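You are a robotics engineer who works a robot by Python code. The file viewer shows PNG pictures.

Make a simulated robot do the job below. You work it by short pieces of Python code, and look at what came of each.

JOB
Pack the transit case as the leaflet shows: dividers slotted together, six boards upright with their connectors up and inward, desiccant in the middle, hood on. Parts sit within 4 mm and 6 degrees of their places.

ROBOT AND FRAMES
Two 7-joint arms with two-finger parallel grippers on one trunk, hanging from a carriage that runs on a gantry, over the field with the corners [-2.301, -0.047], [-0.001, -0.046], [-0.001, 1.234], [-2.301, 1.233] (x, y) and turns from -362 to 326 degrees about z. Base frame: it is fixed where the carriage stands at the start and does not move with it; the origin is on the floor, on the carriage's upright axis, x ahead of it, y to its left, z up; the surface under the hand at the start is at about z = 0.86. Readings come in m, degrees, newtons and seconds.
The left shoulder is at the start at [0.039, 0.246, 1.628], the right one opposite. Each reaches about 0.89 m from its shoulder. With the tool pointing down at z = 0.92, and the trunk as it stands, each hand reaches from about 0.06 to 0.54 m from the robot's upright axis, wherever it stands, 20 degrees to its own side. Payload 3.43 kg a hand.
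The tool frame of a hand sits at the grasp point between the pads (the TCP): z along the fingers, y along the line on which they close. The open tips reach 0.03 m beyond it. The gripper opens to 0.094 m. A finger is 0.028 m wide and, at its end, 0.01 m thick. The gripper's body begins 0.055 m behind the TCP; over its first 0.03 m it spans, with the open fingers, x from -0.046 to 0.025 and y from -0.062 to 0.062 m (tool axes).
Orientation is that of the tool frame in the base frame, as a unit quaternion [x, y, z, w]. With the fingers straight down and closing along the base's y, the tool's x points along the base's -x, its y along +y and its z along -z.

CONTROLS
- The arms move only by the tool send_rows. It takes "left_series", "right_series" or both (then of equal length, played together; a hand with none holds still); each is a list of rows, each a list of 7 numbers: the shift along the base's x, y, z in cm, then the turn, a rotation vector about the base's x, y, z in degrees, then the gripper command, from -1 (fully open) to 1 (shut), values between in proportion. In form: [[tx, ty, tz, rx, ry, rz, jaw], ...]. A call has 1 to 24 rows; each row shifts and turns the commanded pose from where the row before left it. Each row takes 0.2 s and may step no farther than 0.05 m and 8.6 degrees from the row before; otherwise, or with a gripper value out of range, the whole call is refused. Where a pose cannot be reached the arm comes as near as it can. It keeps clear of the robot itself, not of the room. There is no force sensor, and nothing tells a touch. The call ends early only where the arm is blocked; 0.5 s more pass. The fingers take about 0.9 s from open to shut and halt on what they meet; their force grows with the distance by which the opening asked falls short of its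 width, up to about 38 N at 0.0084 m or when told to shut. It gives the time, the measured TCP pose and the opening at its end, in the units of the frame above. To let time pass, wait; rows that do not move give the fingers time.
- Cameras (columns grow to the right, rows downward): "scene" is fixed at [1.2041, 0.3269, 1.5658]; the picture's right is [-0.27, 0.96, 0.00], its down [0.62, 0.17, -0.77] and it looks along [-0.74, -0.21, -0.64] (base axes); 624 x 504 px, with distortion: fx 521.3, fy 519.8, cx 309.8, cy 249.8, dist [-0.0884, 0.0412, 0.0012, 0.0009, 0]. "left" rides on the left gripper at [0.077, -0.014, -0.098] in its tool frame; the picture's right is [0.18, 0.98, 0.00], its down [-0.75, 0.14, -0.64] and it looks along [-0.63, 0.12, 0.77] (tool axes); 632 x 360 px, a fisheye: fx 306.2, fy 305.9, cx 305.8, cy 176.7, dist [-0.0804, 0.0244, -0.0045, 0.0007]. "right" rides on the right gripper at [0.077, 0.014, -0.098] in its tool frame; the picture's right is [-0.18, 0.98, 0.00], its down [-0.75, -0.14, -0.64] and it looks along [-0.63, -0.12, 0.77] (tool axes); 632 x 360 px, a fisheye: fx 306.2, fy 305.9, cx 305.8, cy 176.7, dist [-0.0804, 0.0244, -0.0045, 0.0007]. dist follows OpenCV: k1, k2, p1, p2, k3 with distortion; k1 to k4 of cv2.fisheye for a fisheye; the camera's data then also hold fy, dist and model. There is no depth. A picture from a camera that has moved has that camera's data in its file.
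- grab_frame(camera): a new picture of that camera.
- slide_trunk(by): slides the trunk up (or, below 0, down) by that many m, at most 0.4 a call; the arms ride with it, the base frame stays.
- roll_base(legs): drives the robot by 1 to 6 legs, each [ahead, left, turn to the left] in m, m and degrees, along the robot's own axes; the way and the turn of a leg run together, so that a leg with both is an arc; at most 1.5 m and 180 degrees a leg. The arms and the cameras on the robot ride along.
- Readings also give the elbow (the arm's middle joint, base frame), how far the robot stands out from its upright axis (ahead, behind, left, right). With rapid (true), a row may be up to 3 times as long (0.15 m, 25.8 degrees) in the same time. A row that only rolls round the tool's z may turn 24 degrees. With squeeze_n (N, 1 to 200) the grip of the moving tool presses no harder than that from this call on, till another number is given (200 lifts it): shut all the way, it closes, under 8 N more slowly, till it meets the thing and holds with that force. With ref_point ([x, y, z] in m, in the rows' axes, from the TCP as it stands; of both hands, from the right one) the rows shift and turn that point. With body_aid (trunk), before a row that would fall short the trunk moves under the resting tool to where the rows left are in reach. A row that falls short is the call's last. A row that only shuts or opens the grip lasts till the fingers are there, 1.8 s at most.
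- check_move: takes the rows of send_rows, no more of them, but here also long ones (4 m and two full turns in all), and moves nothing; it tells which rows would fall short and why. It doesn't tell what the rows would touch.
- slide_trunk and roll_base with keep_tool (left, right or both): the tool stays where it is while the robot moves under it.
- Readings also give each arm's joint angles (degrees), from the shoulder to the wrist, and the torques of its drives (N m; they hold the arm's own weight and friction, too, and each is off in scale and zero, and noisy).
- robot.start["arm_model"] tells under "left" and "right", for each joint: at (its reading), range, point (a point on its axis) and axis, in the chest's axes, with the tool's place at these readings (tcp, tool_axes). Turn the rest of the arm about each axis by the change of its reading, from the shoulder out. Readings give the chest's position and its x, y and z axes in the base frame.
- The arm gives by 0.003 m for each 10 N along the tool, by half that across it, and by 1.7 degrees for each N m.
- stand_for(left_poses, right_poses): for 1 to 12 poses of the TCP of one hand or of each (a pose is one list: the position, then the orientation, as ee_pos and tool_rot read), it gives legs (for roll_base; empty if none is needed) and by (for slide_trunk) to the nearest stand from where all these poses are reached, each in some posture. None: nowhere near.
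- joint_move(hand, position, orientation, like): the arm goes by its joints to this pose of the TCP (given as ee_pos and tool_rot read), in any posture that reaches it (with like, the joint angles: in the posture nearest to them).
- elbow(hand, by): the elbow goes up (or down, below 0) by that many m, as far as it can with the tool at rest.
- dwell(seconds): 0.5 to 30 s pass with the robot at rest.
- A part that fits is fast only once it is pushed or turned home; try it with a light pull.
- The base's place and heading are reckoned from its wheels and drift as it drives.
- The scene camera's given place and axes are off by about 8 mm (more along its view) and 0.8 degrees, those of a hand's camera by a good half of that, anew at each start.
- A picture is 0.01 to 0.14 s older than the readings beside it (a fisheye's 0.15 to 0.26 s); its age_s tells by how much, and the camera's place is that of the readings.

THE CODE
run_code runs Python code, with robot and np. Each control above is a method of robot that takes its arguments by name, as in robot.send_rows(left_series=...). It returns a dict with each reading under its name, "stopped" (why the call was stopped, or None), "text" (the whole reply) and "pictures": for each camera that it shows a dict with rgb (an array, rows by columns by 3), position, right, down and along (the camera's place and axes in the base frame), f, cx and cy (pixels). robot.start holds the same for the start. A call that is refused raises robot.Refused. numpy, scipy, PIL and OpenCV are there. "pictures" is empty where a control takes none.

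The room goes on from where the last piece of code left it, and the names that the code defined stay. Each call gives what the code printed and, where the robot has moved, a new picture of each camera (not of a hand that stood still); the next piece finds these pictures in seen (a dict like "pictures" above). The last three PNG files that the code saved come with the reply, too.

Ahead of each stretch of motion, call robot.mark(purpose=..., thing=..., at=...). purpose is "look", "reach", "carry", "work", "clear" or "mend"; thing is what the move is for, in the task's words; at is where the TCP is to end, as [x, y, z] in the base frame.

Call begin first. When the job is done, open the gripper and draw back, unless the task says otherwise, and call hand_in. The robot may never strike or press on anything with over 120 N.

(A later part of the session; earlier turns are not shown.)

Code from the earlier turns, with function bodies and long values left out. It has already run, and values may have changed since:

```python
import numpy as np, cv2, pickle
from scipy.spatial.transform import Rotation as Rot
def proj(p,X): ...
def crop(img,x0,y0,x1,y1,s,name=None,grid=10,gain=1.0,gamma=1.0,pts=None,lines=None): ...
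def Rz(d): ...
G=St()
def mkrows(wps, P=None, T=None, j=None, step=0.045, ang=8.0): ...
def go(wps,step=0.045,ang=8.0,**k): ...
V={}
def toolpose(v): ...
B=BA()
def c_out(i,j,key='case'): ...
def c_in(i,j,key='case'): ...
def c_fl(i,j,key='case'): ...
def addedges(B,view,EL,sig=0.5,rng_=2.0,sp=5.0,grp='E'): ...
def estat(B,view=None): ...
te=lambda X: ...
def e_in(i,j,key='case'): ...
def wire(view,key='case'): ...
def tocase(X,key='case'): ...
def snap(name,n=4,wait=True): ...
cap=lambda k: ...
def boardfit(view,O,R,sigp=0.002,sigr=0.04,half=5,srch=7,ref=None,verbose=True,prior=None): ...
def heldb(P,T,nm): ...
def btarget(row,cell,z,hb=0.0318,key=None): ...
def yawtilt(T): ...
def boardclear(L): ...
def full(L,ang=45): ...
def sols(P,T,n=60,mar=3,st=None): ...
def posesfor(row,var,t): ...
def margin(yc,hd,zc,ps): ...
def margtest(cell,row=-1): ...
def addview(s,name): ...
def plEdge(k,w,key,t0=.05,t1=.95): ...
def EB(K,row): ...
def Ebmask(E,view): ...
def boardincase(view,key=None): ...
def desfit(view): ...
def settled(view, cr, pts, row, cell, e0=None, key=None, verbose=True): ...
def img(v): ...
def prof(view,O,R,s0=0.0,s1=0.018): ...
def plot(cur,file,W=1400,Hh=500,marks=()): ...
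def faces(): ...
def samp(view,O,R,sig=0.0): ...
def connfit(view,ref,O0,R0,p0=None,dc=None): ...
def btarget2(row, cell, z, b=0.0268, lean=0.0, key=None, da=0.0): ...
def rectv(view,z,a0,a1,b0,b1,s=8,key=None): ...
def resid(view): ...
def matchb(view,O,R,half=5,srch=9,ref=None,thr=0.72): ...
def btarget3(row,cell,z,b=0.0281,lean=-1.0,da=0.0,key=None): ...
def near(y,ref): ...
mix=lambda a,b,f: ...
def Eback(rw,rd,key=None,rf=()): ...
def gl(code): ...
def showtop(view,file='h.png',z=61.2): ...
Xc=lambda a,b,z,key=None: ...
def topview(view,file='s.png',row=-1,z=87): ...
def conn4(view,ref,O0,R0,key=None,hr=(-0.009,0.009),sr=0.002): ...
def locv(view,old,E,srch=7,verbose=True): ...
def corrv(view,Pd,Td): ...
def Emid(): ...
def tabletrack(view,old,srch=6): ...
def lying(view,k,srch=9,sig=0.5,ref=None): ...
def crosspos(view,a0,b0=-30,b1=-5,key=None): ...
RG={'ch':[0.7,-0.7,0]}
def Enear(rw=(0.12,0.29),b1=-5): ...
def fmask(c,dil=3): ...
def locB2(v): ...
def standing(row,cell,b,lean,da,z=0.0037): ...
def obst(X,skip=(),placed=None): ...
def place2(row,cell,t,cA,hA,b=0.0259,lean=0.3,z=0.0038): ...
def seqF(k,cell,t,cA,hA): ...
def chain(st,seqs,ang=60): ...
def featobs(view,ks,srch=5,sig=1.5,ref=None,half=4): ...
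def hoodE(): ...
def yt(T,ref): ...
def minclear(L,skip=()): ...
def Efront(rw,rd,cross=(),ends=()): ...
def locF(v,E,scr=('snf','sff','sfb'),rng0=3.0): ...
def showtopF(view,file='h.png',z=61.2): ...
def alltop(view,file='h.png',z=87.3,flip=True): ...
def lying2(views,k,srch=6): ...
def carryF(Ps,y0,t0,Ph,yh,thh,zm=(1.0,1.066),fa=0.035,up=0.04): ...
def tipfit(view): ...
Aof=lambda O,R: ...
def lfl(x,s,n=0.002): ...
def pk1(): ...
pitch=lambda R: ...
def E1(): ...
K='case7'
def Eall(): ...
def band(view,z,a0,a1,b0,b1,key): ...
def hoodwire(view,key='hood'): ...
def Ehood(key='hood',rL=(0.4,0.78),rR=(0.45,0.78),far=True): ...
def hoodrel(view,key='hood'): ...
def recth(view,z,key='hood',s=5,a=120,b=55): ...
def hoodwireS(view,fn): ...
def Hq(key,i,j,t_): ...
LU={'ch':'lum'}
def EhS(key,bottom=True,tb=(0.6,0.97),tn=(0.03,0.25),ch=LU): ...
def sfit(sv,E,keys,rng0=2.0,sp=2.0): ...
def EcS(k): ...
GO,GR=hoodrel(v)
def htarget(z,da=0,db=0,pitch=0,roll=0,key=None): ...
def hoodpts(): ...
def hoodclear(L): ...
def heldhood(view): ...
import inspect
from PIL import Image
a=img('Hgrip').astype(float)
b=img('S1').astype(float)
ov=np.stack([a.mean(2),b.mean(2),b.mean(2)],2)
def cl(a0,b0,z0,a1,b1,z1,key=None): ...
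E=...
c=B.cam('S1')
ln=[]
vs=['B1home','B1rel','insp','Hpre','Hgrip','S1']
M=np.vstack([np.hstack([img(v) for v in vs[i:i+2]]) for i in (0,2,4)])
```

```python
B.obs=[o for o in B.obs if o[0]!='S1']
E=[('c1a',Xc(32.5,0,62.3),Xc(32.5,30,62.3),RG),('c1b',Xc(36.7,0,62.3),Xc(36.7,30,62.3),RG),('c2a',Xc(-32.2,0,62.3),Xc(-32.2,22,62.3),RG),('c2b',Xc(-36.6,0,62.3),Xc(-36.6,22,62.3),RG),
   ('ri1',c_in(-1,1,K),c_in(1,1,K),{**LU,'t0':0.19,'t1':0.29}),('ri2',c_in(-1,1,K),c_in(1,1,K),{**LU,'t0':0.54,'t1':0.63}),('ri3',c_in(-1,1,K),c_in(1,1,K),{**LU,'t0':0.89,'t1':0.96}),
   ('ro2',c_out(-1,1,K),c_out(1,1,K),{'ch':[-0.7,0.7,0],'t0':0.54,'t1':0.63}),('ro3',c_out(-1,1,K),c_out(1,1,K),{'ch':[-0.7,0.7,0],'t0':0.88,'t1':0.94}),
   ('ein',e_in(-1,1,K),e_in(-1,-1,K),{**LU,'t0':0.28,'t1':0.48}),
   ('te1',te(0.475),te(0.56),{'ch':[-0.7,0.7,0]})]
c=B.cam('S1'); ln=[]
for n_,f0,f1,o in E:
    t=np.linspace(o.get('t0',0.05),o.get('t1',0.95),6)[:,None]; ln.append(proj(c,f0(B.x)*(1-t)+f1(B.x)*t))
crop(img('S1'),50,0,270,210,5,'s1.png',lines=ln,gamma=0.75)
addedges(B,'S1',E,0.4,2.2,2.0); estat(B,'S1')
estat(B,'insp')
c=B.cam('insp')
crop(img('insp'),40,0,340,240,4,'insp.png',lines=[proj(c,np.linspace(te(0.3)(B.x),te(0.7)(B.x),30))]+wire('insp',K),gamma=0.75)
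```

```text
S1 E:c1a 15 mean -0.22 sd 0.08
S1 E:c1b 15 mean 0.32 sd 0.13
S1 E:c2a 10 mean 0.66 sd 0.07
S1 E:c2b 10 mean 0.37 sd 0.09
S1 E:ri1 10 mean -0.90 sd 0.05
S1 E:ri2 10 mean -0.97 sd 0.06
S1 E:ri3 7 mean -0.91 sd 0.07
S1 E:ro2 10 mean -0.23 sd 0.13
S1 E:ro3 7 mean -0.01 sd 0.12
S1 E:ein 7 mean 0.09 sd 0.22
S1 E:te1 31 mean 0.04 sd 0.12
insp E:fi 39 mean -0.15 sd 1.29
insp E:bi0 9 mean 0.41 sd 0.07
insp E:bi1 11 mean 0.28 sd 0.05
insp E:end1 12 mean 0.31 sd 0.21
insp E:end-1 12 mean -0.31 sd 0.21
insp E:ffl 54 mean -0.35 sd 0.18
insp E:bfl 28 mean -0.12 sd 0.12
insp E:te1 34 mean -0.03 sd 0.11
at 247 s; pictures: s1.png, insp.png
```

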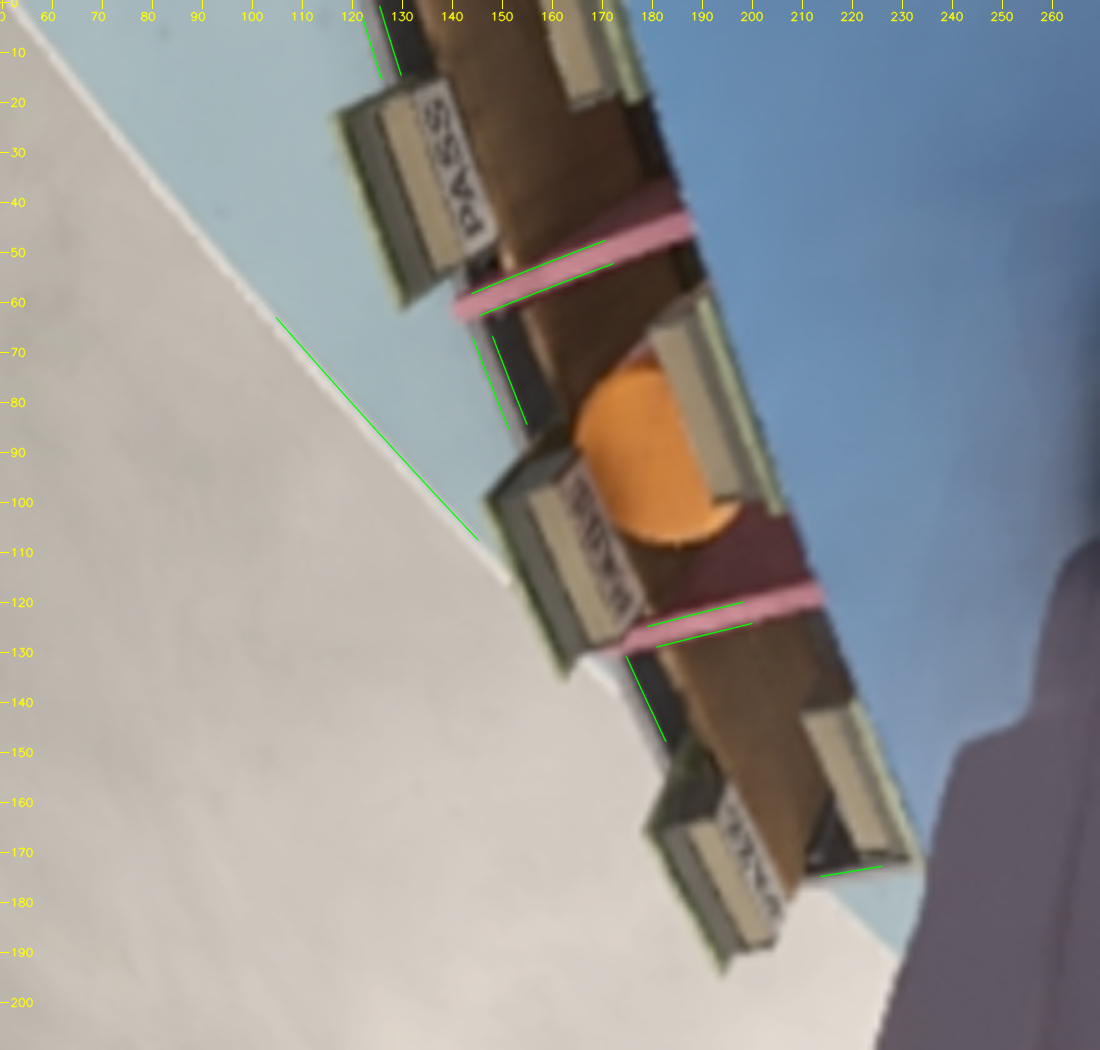

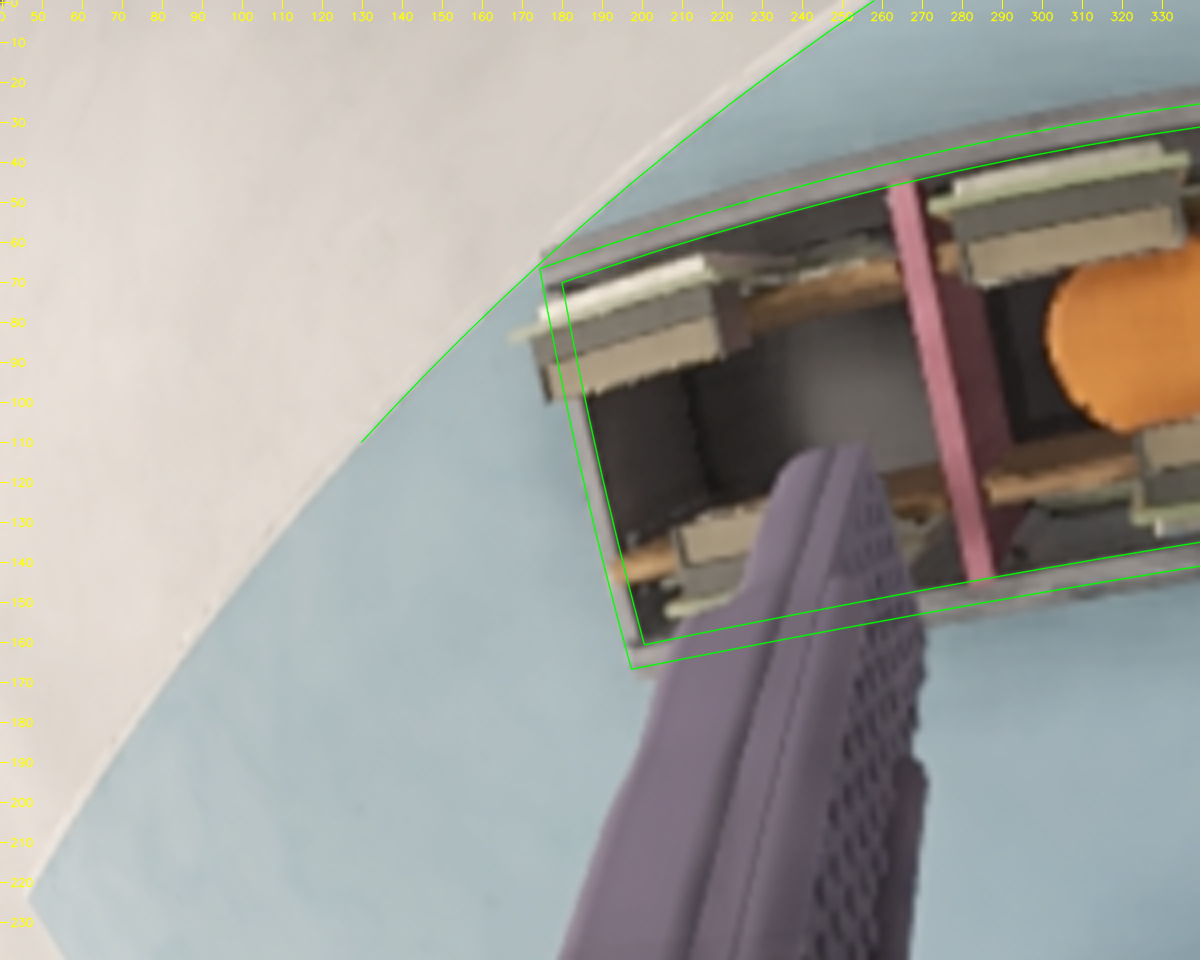

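```python
B.solve(['d_S1'],[o for o in B.obs if o[0]=='S1'],verbose=False); estat(B,'S1'); B.show(['d_S1'])
Pt,Tt=B.tool('S1'); O=Pt+Tt@GO; R=Tt@GR
print('hood by hand cam: in case',np.round(tocase(O,K)*1000,1),'rot',np.round(np.degrees(Rot.from_matrix(Rz(-np.degrees(B.x[K][2]))@R).as_rotvec()),2))
cy=B.x[K][2]
rvv=Rot.from_matrix(R@Rz(-np.degrees(cy))).as_rotvec()
B.add('hs1',np.r_[O,rvv[0],rvv[1],cy+rvv[2]],[0.003,0.003,0.003,0.005,0.005,0.01])
B.obs=[o for o in B.obs if o[0]!='scene_S1']
ES=EhS('hs1',tb=(0.7,0.97),tn=(0.03,0.3))
c=B.cam('scene_S1'); ln=[]
for n_,f0,f1,o in ES+EcS(K):
    t=np.linspace(o.get('t0',0.05),o.get('t1',0.95),6)[:,None]; ln.append(proj(c,f0(B.x)*(1-t)+f1(B.x)*t))
sc=V['S1']['scene']['rgb']
u=proj(c,O[None])[0]; print(u)
crop(sc,int(u[0])-75,int(u[1])-75,int(u[0])+115,int(u[1])+95,6,'sc.png',lines=ln,gamma=0.8)
crop(sc,int(u[0])-75,int(u[1])-75,int(u[0])+115,int(u[1])+95,6,'sc0.png',gamma=0.8)
```

```text
S1 E:c1a 15 mean -0.39 sd 0.08
S1 E:c1b 15 mean 0.17 sd 0.14
S1 E:c2a 10 mean 0.37 sd 0.07
S1 E:c2b 10 mean 0.08 sd 0.09
S1 E:ri1 10 mean -0.09 sd 0.06
S1 E:ri2 10 mean -0.32 sd 0.07
S1 E:ri3 7 mean -0.48 sd 0.07
S1 E:ro2 10 mean 0.39 sd 0.12
S1 E:ro3 7 mean 0.38 sd 0.12
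S1 E:ein 7 mean 0.33 sd 0.21
S1 E:te1 31 mean 0.15 sd 0.11
d_S1 [-0.7 -1.5  0.4  1.8 -3.2  2.1] +- [0.5 0.4 0.4 1.6 2.2 1.9]
hood by hand cam: in case [  -1.2 -100.1  103.8] rot [0.09 0.19 0.04]
[281.2005 224.0845]
at 247 s; pictures: sc.png, sc0.png
```

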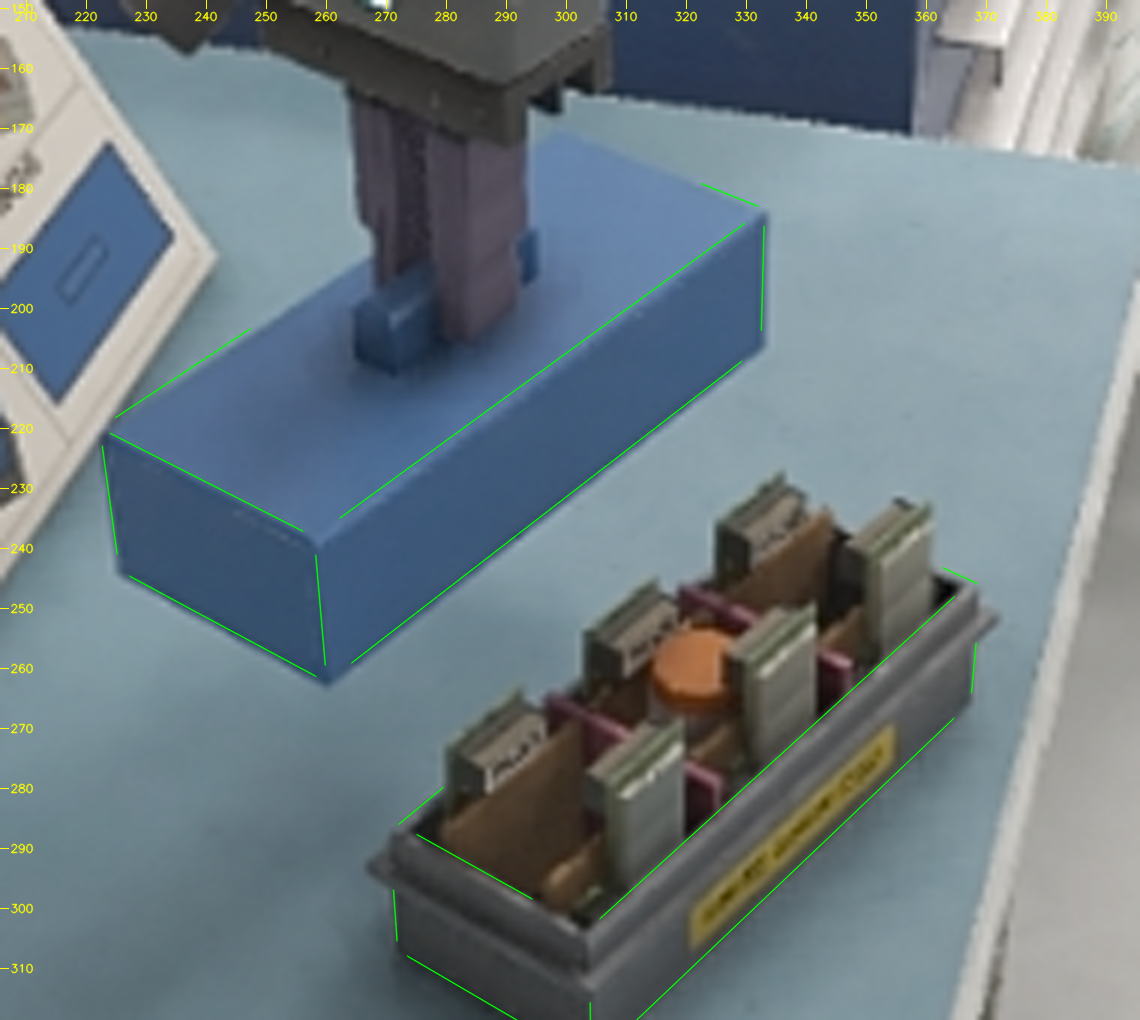

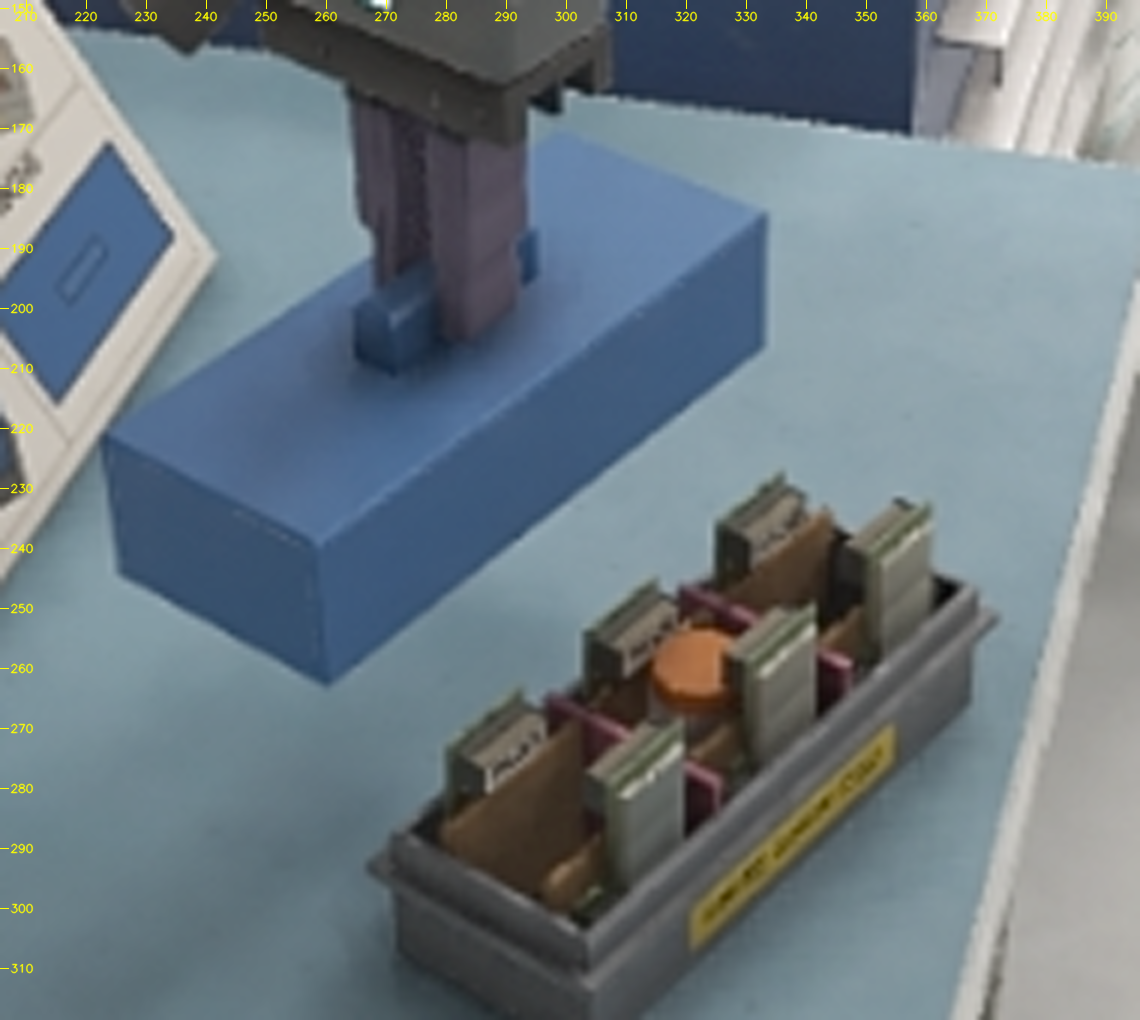

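```python
x0=B.x['hs1'].copy()
sfit('scene_S1',ES,['hs1'])
print('scene hood in case7',np.round(tocase(B.x['hs1'][:3],K)*1000,1),' in caseS',np.round(tocase(B.x['hs1'][:3],'caseS')*1000,1),'yaw diff',np.degrees(B.x['hs1'][5]-B.x[K][2]),np.degrees(B.x['hs1'][5]-B.x['caseS'][2]))
print('world shift',np.round((B.x['hs1'][:3]-x0[:3])*1000,1))
print('hs0',B.x['hs0'],'hood',B.x['hood'])
print('measured TCP',V['S1']['P'],'cmd',V['S1']['cP'],'fit',B.tool('S1')[0])
for v in ('Hpre','Hat','Hgrip','Hg2','S1','insp','B1home','B3home','B5home','B2home'):
    if v in B.tp: print(v,np.round((B.tp[v][0]-V[v]['P'])*1000,1),np.round((B.tool(v)[0]-V[v]['P'])*1000,1),np.round((V[v]['P']-V[v]['cP'])*1000,1), np.round(np.degrees(Rot.from_matrix(B.tool(v)[1]@V[v]['T'].T).as_rotvec()),2),np.round(np.degrees(Rot.from_matrix(V[v]['T']@V[v]['cT'].T).as_rotvec()),2))
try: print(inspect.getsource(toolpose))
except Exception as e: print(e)
```

```text
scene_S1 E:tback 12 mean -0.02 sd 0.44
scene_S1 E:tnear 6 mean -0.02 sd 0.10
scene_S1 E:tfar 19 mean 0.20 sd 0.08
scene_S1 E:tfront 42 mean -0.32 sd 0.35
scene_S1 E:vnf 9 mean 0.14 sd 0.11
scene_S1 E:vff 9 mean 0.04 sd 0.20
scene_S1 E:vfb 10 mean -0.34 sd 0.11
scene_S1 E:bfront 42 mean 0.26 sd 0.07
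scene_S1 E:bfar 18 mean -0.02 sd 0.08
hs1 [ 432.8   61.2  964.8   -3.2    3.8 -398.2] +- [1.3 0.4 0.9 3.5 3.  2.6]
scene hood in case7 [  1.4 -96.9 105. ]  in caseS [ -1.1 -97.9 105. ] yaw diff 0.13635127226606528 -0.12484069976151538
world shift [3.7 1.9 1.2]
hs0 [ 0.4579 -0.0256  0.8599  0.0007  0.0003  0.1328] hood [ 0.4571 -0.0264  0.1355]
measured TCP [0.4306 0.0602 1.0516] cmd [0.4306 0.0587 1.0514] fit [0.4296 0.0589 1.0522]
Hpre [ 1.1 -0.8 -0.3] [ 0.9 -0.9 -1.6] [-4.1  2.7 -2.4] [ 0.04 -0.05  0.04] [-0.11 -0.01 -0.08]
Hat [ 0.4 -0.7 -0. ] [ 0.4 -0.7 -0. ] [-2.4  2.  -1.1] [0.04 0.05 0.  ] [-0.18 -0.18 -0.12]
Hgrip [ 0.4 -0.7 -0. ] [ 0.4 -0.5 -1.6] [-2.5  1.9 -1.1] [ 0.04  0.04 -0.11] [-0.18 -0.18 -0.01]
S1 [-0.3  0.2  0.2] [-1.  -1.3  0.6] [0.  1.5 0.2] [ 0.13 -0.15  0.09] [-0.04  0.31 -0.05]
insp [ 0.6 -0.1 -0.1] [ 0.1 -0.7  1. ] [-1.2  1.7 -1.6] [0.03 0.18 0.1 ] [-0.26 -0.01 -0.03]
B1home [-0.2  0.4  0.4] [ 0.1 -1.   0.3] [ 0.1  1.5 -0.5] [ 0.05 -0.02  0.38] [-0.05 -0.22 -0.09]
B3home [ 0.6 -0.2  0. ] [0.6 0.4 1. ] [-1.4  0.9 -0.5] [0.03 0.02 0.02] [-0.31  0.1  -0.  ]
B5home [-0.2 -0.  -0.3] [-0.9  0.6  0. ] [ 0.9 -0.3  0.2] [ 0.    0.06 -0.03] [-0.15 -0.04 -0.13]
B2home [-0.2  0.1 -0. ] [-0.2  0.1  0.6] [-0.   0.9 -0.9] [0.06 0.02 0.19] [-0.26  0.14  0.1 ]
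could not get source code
at 247 s; pictures: none, as the robot has not moved
```

```python
B.obs=[(o if not(o[0]=='S1' and o[-1].startswith('E:ri')) else o[:3]+(o[3]*2.5,)+o[4:]) for o in B.obs]
B.solve(['d_S1'],[o for o in B.obs if o[0]=='S1'],verbose=False); B.show(['d_S1'])
Pt,Tt=B.tool('S1'); print('S1 hood',np.round(tocase(Pt+Tt@GO,K)*1000,1))
da,db=0.0007,-0.0005
pts=[(0.104,-0.068),(0.104,-0.034),(0.104,-0.012),(0.103,-0.002),(0.098,0),(0.086,0),(0.074,0),(0.066,0),(0.062,0)]
W=[htarget(z,da,db+b_) for z,b_ in pts]
X=hoodpts()
for (P_,T_),p in zip(W,pts):
    D=obst(X@T_.T+P_); print(p,{k_:round(d.min()*1000) for k_,d in D.items() if d.min()<0.025})
print(W[-1][0],yt(W[-1][1],157), G.yt, [a for a in dir(G) if not a.startswith('_')])
rows,_,_,_=mkrows([(P_,T_,None) for P_,T_ in W]); print(np.round(rows,2))
print(robot.check_move(right_series=[list(map(float,r)) for r in rows])['text'][:300])
```

```text
d_S1 [-1.  -1.8  0.2  3.2 -3.4  0.3] +- [0.4 0.3 0.4 1.6 2.2 1.5]
S1 hood [  -1.4 -100.3  103.6]
(0.104, -0.068) {'p-11': 17, 'p-10': 17, 'p-1-1': 17}
(0.104, -0.034) {'p-11': 17, 'p-10': 17, 'p-1-1': 17, 'p11': 21, 'p10': 21, 'p1-1': 21}
(0.104, -0.012) {'p-11': 17, 'p-10': 17, 'p-1-1': 17, 'p11': 17, 'p10': 17, 'p1-1': 17}
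(0.103, -0.002) {'p-11': 16, 'p-10': 16, 'p-1-1': 16, 'p11': 16, 'p10': 16, 'p1-1': 16}
(0.098, 0) {'p-11': 11, 'p-10': 11, 'p-1-1': 11, 'p11': 11, 'p10': 11, 'p1-1': 11}
(0.086, 0) {'case': 23, 'des': 16, 'p-11': -1, 'p-10': -1, 'p-1-1': -1, 'p11': 0, 'p10': 0, 'p1-1': 0}
(0.074, 0) {'case': 11, 'des': 4, 'p-11': -3, 'p-10': -3, 'p-1-1': -3, 'p11': -3, 'p10': -3, 'p1-1': -3}
(0.066, 0) {'case': 3, 'des': -4, 'p-11': -1, 'p-10': -1, 'p-1-1': -1, 'p11': 0, 'p10': 0, 'p1-1': 0}
(0.062, 0) {'case': -1, 'des': -8, 'p-11': -1, 'p-10': -1, 'p-1-1': -1, 'p11': 0, 'p10': 0, 'p1-1': 0}
[0.47   0.15   1.0104] (np.float64(156.97700068429708), np.float64(-0.07070149904436139)) (np.float64(156.97700068429708), np.float64(-0.07070149904436139)) ['P', 'T', 'cP', 'cT', 'cab', 'des', 'gap', 'hold', 'hood', 'j', 'log', 'onTable', 'pl', 'placed', 'q', 'r', 'views', 'yt']
[[ 1.29  2.87  0.1  -0.07  0.03 -0.    1.  ]
 [ 1.33  3.13  0.    0.    0.    0.    1.  ]
 [ 0.86  2.03  0.    0.    0.    0.    1.  ]
 [ 0.39  0.92 -0.1   0.    0.    0.    1.  ]
 [ 0.08  0.18 -0.5   0.    0.    0.    1.  ]
 [ 0.    0.   -1.2   0.    0.    0.    1.  ]
 [ 0.    0.   -1.2   0.    0.    0.    1.  ]
 [ 0.    0.   -0.8   0.    0.    0.    1.  ]
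 [ 0.    0.   -0.4   0.    0.    0.    1.  ]]
every row is in reach
at 247 s; pictures: scene
```

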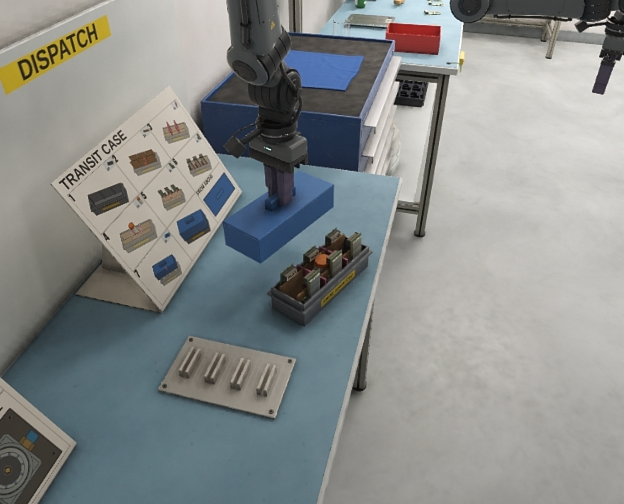

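```python
robot.mark(purpose='carry',thing='hood',at=[float(v) for v in htarget(0.040)[0]])
go([(P_,T_,None) for P_,T_ in W])
snap('Hhov',n=16)
print(V['Hhov']['P'],np.round((V['Hhov']['P']-V['Hhov']['cP'])*1000,1),np.round(np.degrees(Rot.from_matrix(V['Hhov']['T']@V['Hhov']['cT'].T).as_rotvec()),2))
if 'd_Hhov' not in B.x: B.addview('Hhov')
def hstate(v):
    for nm,(Pt,Tt) in (('read',(V[v]['P'],V[v]['T'])),('joint',B.tp[v]),('fit',B.tool(v))):
        O=Pt+Tt@GO; R=Tt@GR
        print(v,nm,np.round(tocase(O,K)*1000,1),'rot(a,b,z)',np.round(np.degrees(Rot.from_matrix(Rz(-np.degrees(B.x[K][2]))@R).as_rotvec()),2))
hstate('S1'); hstate('Hhov')
sc=V['Hhov']['scene']['rgb']
crop(sc,245,200,395,345,7,'sc0.png',gamma=0.8)
```

```text
t 249.4 stopped None P [0.4691 0.1497 1.0093] err mm [-0.9 -0.3 -1.1] deg [ 0.03  0.28 -0.05] gap 0.0156 q [-32.9  87.6 -43.7 112.9 -14.8 -23.9  12.1] elbow [0.5688, 0.0582, 1.5336] tau [0.13, 13.31, 3.03, 2.03, -0.21, -0.09, -0.02]
[0.4693 0.1496 1.0095] [-0.7 -0.4 -0.9] [ 0.03  0.28 -0.05]
S1 read [ -1.  -98.7 103.2] rot(a,b,z) [-0.09  0.27 -0.05]
S1 joint [ -1.4 -98.7 103.4] rot(a,b,z) [-0.08  0.32 -0.08]
S1 fit [  -1.4 -100.3  103.6] rot(a,b,z) [ 0.17  0.21 -0.06]
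Hhov read [-0.2 -1.3 61.1] rot(a,b,z) [-0.09  0.27 -0.05]
Hhov joint [-0.8 -1.7 60.8] rot(a,b,z) [-0.09  0.33 -0.05]
Hhov fit [-0.8 -1.7 60.8] rot(a,b,z) [-0.09  0.33 -0.05]
at 250 s; pictures: scene, right, sc0.png
```

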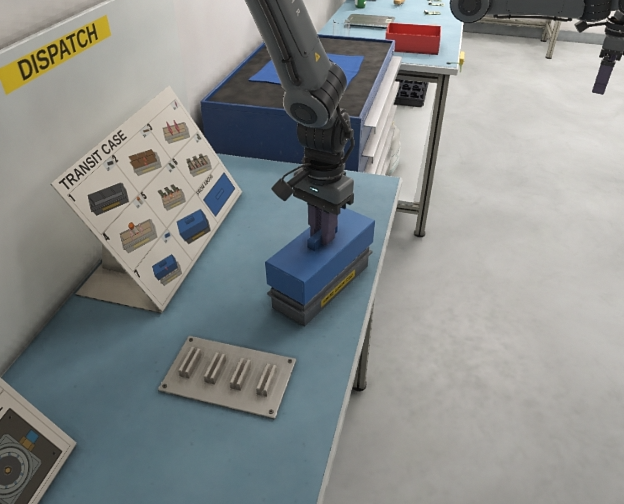

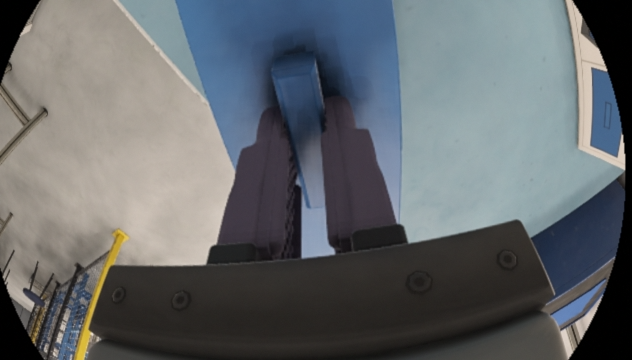

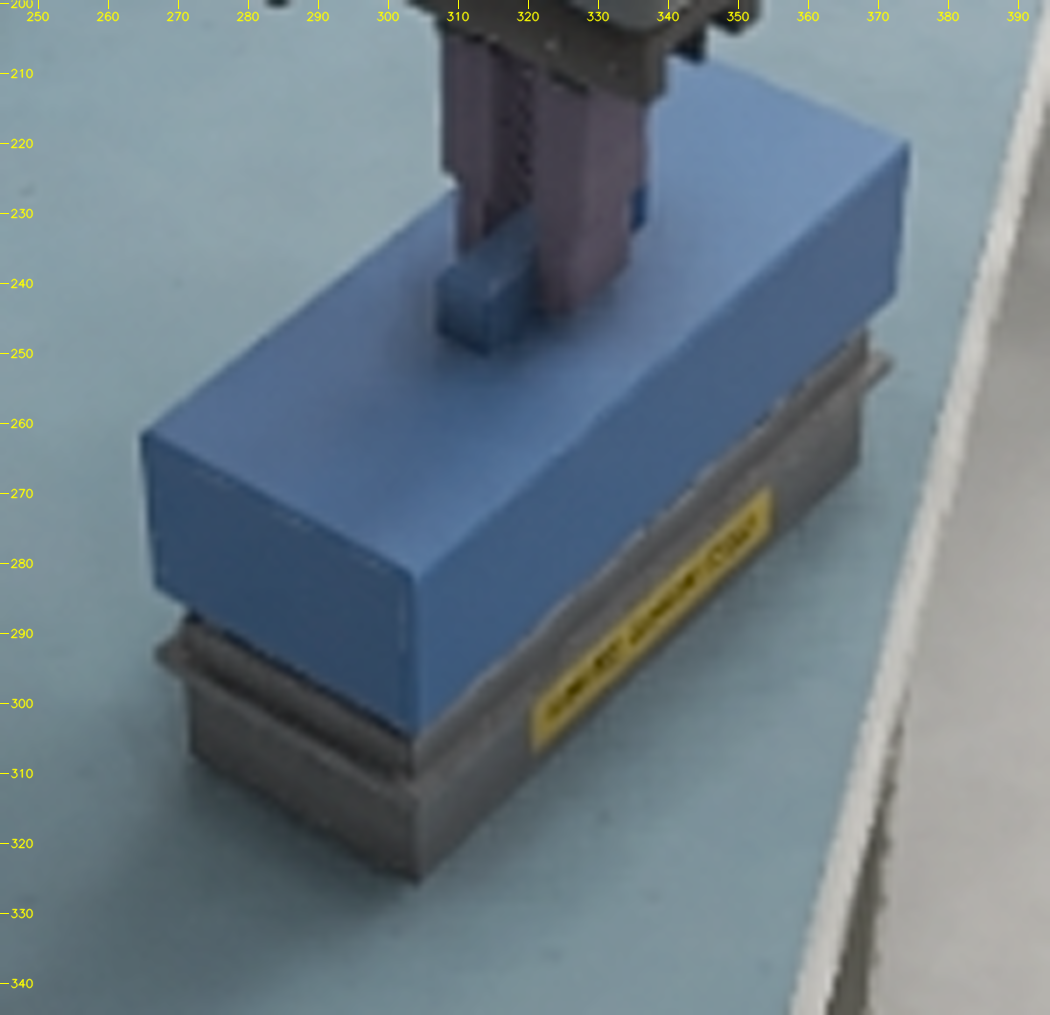

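```python
def hscene(v,key,fixz=True):
    Pt,Tt=B.tp[v]; O=Pt+Tt@GO; R=Tt@GR; cy=B.x[K][2]
    rvv=Rot.from_matrix(R@Rz(-np.degrees(cy))).as_rotvec()
    B.add(key,np.r_[O,rvv[0],rvv[1],cy+rvv[2]],[0.003,0.003,0.0004 if fixz else 0.003,0.002,0.002,0.01])
    sv='scene_'+v; B.obs=[o for o in B.obs if o[0]!=sv]
    ES=EhS(key,tb=(0.55,0.97),tn=(0.03,0.55))
    sfit(sv,ES,[key])
    print('scene hood in case7',np.round(tocase(B.x[key][:3],K)*1000,1),' in caseS',np.round(tocase(B.x[key][:3],'caseS')*1000,1),'yaw',np.round(np.degrees([B.x[key][5]-B.x[K][2],B.x[key][5]-B.x['caseS'][2]]),2))
    return ES
ES=hscene('Hhov','hs2')
c=B.cam('scene_Hhov'); ln=[]
for n_,f0,f1,o in ES+EcS(K)[4:]:
    t=np.linspace(o.get('t0',0.05),o.get('t1',0.95),6)[:,None]; ln.append(proj(c,f0(B.x)*(1-t)+f1(B.x)*t))
q=[c_fl(1,-1,K),c_fl(1,1,K),c_fl(-1,1,K)]
ln+=[proj(c,np.linspace(q[i](B.x),q[i+1](B.x),8)) for i in range(2)]
crop(V['Hhov']['scene']['rgb'],245,200,395,345,7,'sc.png',lines=ln,gamma=0.8)
c=B.cam('Hhov')
crop(img('Hhov'),90,0,260,140,6,'hh.png',lines=[proj(c,np.linspace(te(0.4)(B.x),te(0.6)(B.x),30))]+hoodwireS('Hhov',heldhood('Hhov'))[4:8],gamma=0.75)
for x_ in (0.46,0.48,0.5,0.55,0.57): print(x_,proj(c,te(x_)(B.x)[None]))
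```

```text
scene_Hhov E:tback 21 mean 0.20 sd 0.05
scene_Hhov E:tnear 11 mean 0.11 sd 0.09
scene_Hhov E:tfar 20 mean 0.34 sd 0.07
scene_Hhov E:tfront 43 mean 0.05 sd 0.33
scene_Hhov E:vnf 9 mean -0.02 sd 0.17
scene_Hhov E:vff 9 mean -0.04 sd 0.08
scene_Hhov E:vfb 9 mean -0.56 sd 0.16
scene_Hhov E:bfront 19 mean -0.87 sd 0.40
scene_Hhov E:bfar 20 mean 0.03 sd 0.09
hs2 [ 470.1  151.3  921.     0.5    4.9 -399.1] +- [0.5 0.2 0.4 1.8 1.7 2. ]
scene hood in case7 [ 0.5  0.6 61.2]  in caseS [-1.5 -0.4 61.2] yaw [ 0.08 -0.18]
0.46 [[222.6211 119.1336]]
0.48 [[208.5035 103.7321]]
0.5 [[194.2614  88.0607]]
0.55 [[159.229   48.8968]]
0.57 [[145.8602  33.702 ]]
at 250 s; pictures: sc.png, hh.png
```

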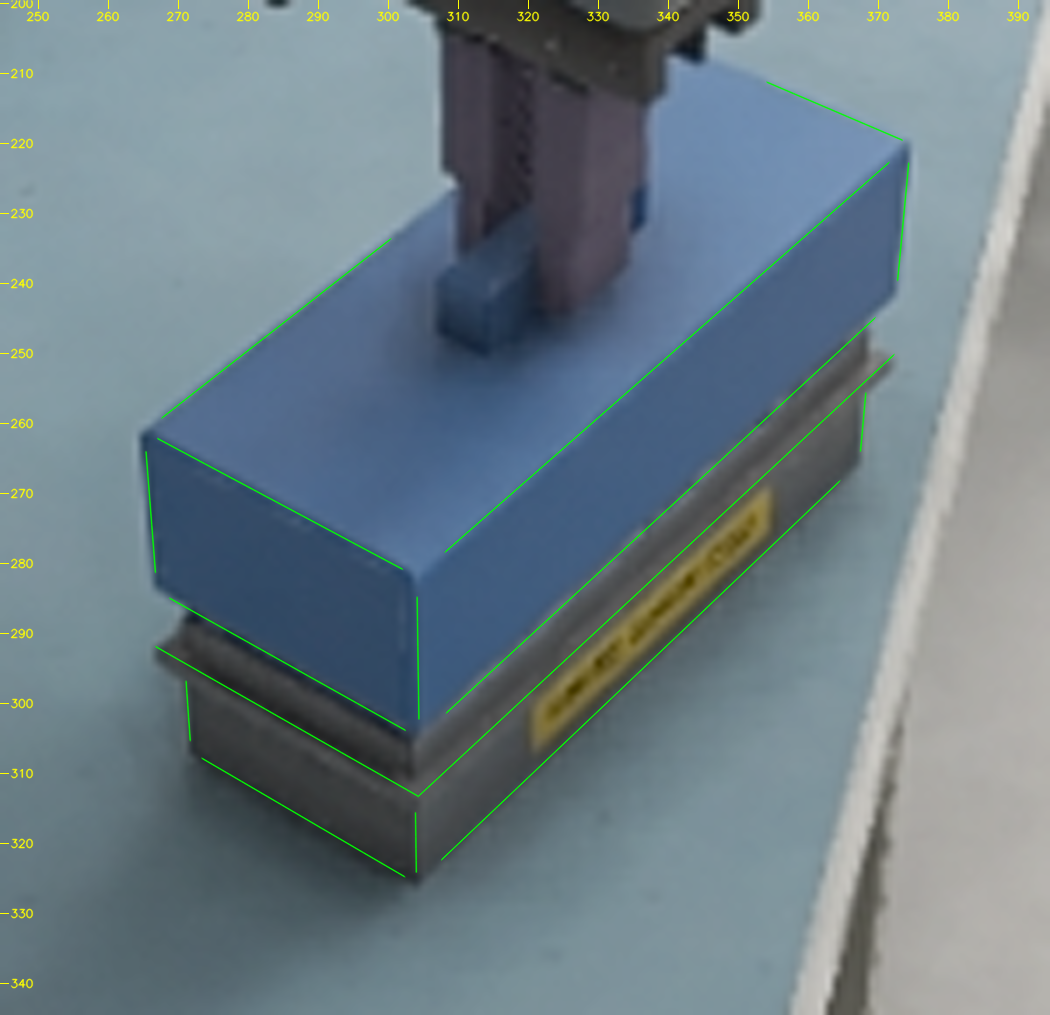

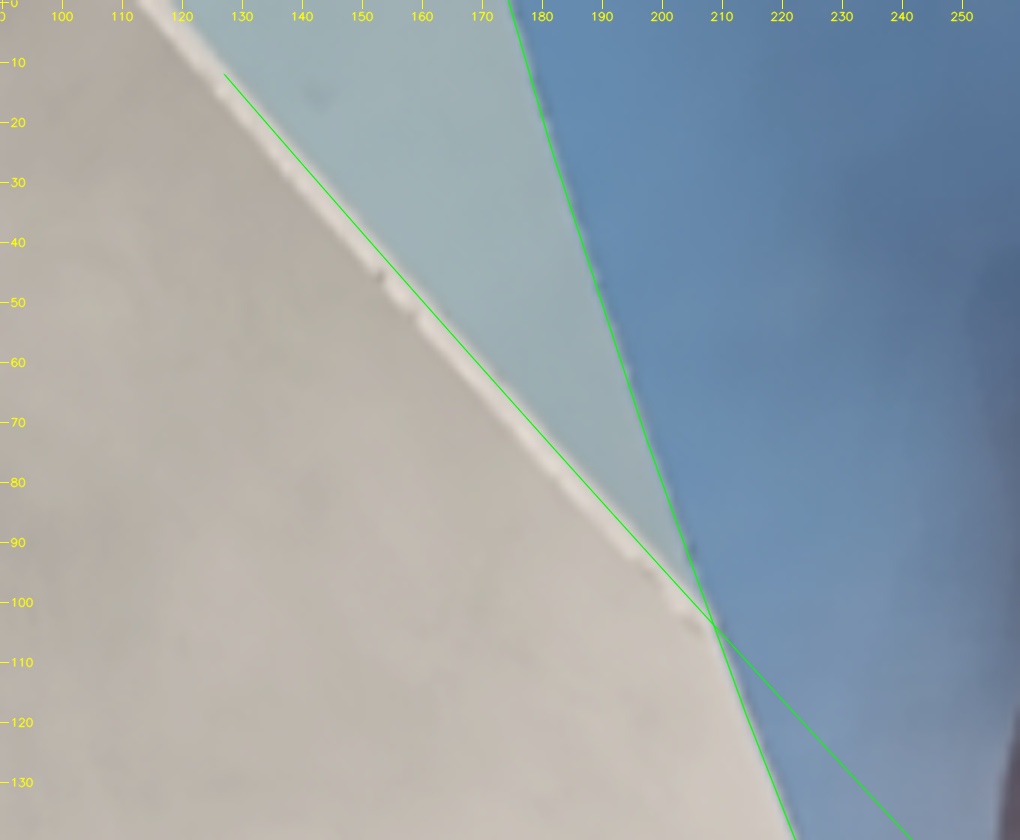

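```python
def techeck(v,x0=0.49,x1=0.59):
    B.obs=[o for o in B.obs if not(o[0]==v)]
    addedges(B,v,[('te1',te(x0),te(0.5*(x0+x1)),{'ch':[-0.7,0.7,0]}),('te2',te(0.5*(x0+x1)),te(x1),{'ch':[-0.7,0.7,0]})],0.4,2.5,2.0); estat(B,v)
    d=B.x['d_'+v].copy()
    for k_,nm in ((1,'y+1mm'),(2,'z+1mm')):
        B.x['d_'+v]=d+np.eye(6)[k_]*0.001; print(nm); estat(B,v)
    B.x['d_'+v]=d
techeck('Hhov')
BR={'ch':[-0.7,0,0.7]}
def hscene(v,key,chs=(LU,),sz=0.0004):
    Pt,Tt=B.tp[v]; O=Pt+Tt@GO; R=Tt@GR; cy=B.x[K][2]
    rvv=Rot.from_matrix(R@Rz(-np.degrees(cy))).as_rotvec()
    B.add(key,np.r_[O,rvv[0],rvv[1],cy+rvv[2]],[0.003,0.003,sz,0.002,0.002,0.01])
    sv='scene_'+v; B.obs=[o for o in B.obs if o[0]!=sv]
    ES=EhS(key,tb=(0.55 if v!='S1' else 0.7,0.9),tn=(0.03,0.55 if v!='S1' else 0.3))
    if v!='S1': ES=[(e[:3]+(BR,) if e[0] in('bfront','bfar') else e) for e in ES]
    sfit(sv,ES,[key])
    print('scene hood in case7',np.round(tocase(B.x[key][:3],K)*1000,1),' in caseS',np.round(tocase(B.x[key][:3],'caseS')*1000,1),'yaw',np.round(np.degrees([B.x[key][5]-B.x[K][2],B.x[key][5]-B.x['caseS'][2]]),2))
    return ES
ES=hscene('Hhov','hs2'); hscene('S1','hs1')
# case in the scene picture, fitted on the same picture
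B.add('caseS2',B.x['caseS'].copy(),[0.003,0.003,0.01])
sv='scene_S1'; keep=[o for o in B.obs if o[0]==sv]; B.obs=[o for o in B.obs if o[0]!=sv]
sfit(sv,EcS('caseS2'),['caseS2']); print(B.x['caseS'],B.x[K])
```

```text
Hhov E:te1 24 mean 0.96 sd 0.11
Hhov E:te2 23 mean 0.95 sd 0.10
y+1mm
Hhov E:te1 24 mean -0.01 sd 0.11
Hhov E:te2 23 mean -0.03 sd 0.10
z+1mm
Hhov E:te1 24 mean 0.41 sd 0.11
Hhov E:te2 23 mean 0.40 sd 0.10
scene_Hhov E:tback 18 mean -0.01 sd 0.05
scene_Hhov E:tnear 11 mean 0.05 sd 0.08
scene_Hhov E:tfar 20 mean 0.28 sd 0.06
scene_Hhov E:tfront 43 mean -0.17 sd 0.34
scene_Hhov E:vnf 9 mean 0.18 sd 0.16
scene_Hhov E:vff 9 mean 0.13 sd 0.10
scene_Hhov E:vfb 9 mean -0.41 sd 0.16
scene_Hhov E:bfront 42 mean 0.15 sd 0.10
scene_Hhov E:bfar 19 mean -0.19 sd 0.08
hs2 [ 469.5  150.8  920.9   -0.     5.8 -399.8] +- [0.5 0.2 0.4 1.8 1.7 2. ]
scene hood in case7 [ 0.2  0.  61.1]  in caseS [-1.9 -1.  61.1] yaw [ 0.04 -0.22]
scene_S1 E:tback 10 mean -0.02 sd 0.06
scene_S1 E:tnear 6 mean 0.01 sd 0.11
scene_S1 E:tfar 19 mean 0.29 sd 0.08
scene_S1 E:tfront 42 mean -0.35 sd 0.35
scene_S1 E:vnf 9 mean 0.15 sd 0.11
scene_S1 E:vff 9 mean 0.08 sd 0.18
scene_S1 E:vfb 10 mean -0.47 sd 0.12
scene_S1 E:bfront 42 mean 0.22 sd 0.07
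scene_S1 E:bfar 18 mean -0.06 sd 0.06
hs1 [ 431.1   60.6  963.4   -0.3    5.5 -400.2] +- [0.5 0.2 0.4 1.8 1.7 2.2]
scene hood in case7 [ -0.  -98.  103.6]  in caseS [ -2.5 -99.1 103.6] yaw [ 0.02 -0.24]
scene_S1 E:rimb 5 mean -0.38 sd 0.46
scene_S1 E:rimn 4 mean -0.57 sd 0.36
scene_S1 E:rimfi 40 mean 0.39 sd 0.17
scene_S1 E:rimei 12 mean 0.65 sd 0.12
scene_S1 E:vnf 5 mean 0.20 sd 0.12
scene_S1 E:vfb 5 mean 0.05 sd 0.10
scene_S1 E:vff 5 mean 0.15 sd 0.29
scene_S1 E:bf 40 mean 0.11 sd 0.13
scene_S1 E:bfar 17 mean -0.64 sd 0.33
caseS2 [ 471.8  151.1 -395.7] +- [0.2 0.2 2.1]
[ 0.4716  0.1511 -0.396 ] [ 0.4693  0.1509 -0.4005]
at 250 s; pictures: none, as the robot has not moved
```

```python
cP=V['Hhov']['cP'].copy(); cT=V['Hhov']['cT'].copy()
cyd=np.degrees(B.x[K][2]); Rc=Rz(cyd)
d=Rc@np.array([0.0014,0.0009,0]); cT2=Rz(0.1)@cT
go([(cP+d+[0,0,-0.003],cT2,None),(cP+d+[0,0,-0.006],cT2,None)])
snap('Hhov2',n=16)
if 'd_Hhov2' not in B.x: B.addview('Hhov2')
print(np.round((V['Hhov2']['P']-V['Hhov2']['cP'])*1000,1))
hstate('Hhov2'); techeck('Hhov2'); hscene('Hhov2','hs3')
crop(V['Hhov2']['scene']['rgb'],245,200,395,345,7,'sc0.png',gamma=0.8)
```

```text
t 250.8 stopped None P [0.4708 0.1512 1.0046] err mm [-0.8  0.9  0.2] deg [ 0.14  0.26 -0.15] gap 0.0156 q [-32.6  86.6 -43.5 111.8 -15.2 -23.7  11.6] elbow [0.5694, 0.0568, 1.5255] tau [0.21, 12.73, 3.02, 1.95, -0.33, 0.14, -0.08]
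[-1.   0.8 -0.3]
Hhov2 read [ 0.4  0.6 55.7] rot(a,b,z) [-0.09  0.27 -0.05]
Hhov2 joint [ 0.5  0.5 55.4] rot(a,b,z) [-0.08  0.3  -0.06]
Hhov2 fit [ 0.5  0.5 55.4] rot(a,b,z) [-0.08  0.3  -0.06]
Hhov2 E:te1 25 mean -0.20 sd 0.11
Hhov2 E:te2 24 mean -0.21 sd 0.10
y+1mm
Hhov2 E:te1 25 mean -1.20 sd 0.11
Hhov2 E:te2 24 mean -1.20 sd 0.10
z+1mm
Hhov2 E:te1 25 mean -0.77 sd 0.11
Hhov2 E:te2 24 mean -0.77 sd 0.10
scene_Hhov2 E:tback 18 mean 0.02 sd 0.05
scene_Hhov2 E:tnear 11 mean 0.09 sd 0.07
scene_Hhov2 E:tfar 20 mean 0.25 sd 0.07
scene_Hhov2 E:tfront 43 mean -0.17 sd 0.34
scene_Hhov2 E:vnf 9 mean 0.13 sd 0.13
scene_Hhov2 E:vff 9 mean 0.11 sd 0.10
scene_Hhov2 E:vfb 9 mean -0.42 sd 0.15
scene_Hhov2 E:bfront 42 mean 0.05 sd 0.07
scene_Hhov2 E:bfar 20 mean -0.15 sd 0.07
hs3 [ 471.1  151.4  915.5    0.3    5.5 -399.4] +- [0.5 0.2 0.4 1.8 1.7 2. ]
scene hood in case7 [ 1.5  1.1 55.6]  in caseS [-0.6  0.1 55.6] yaw [ 0.07 -0.19]
at 251 s; pictures: scene, right, sc0.png
```

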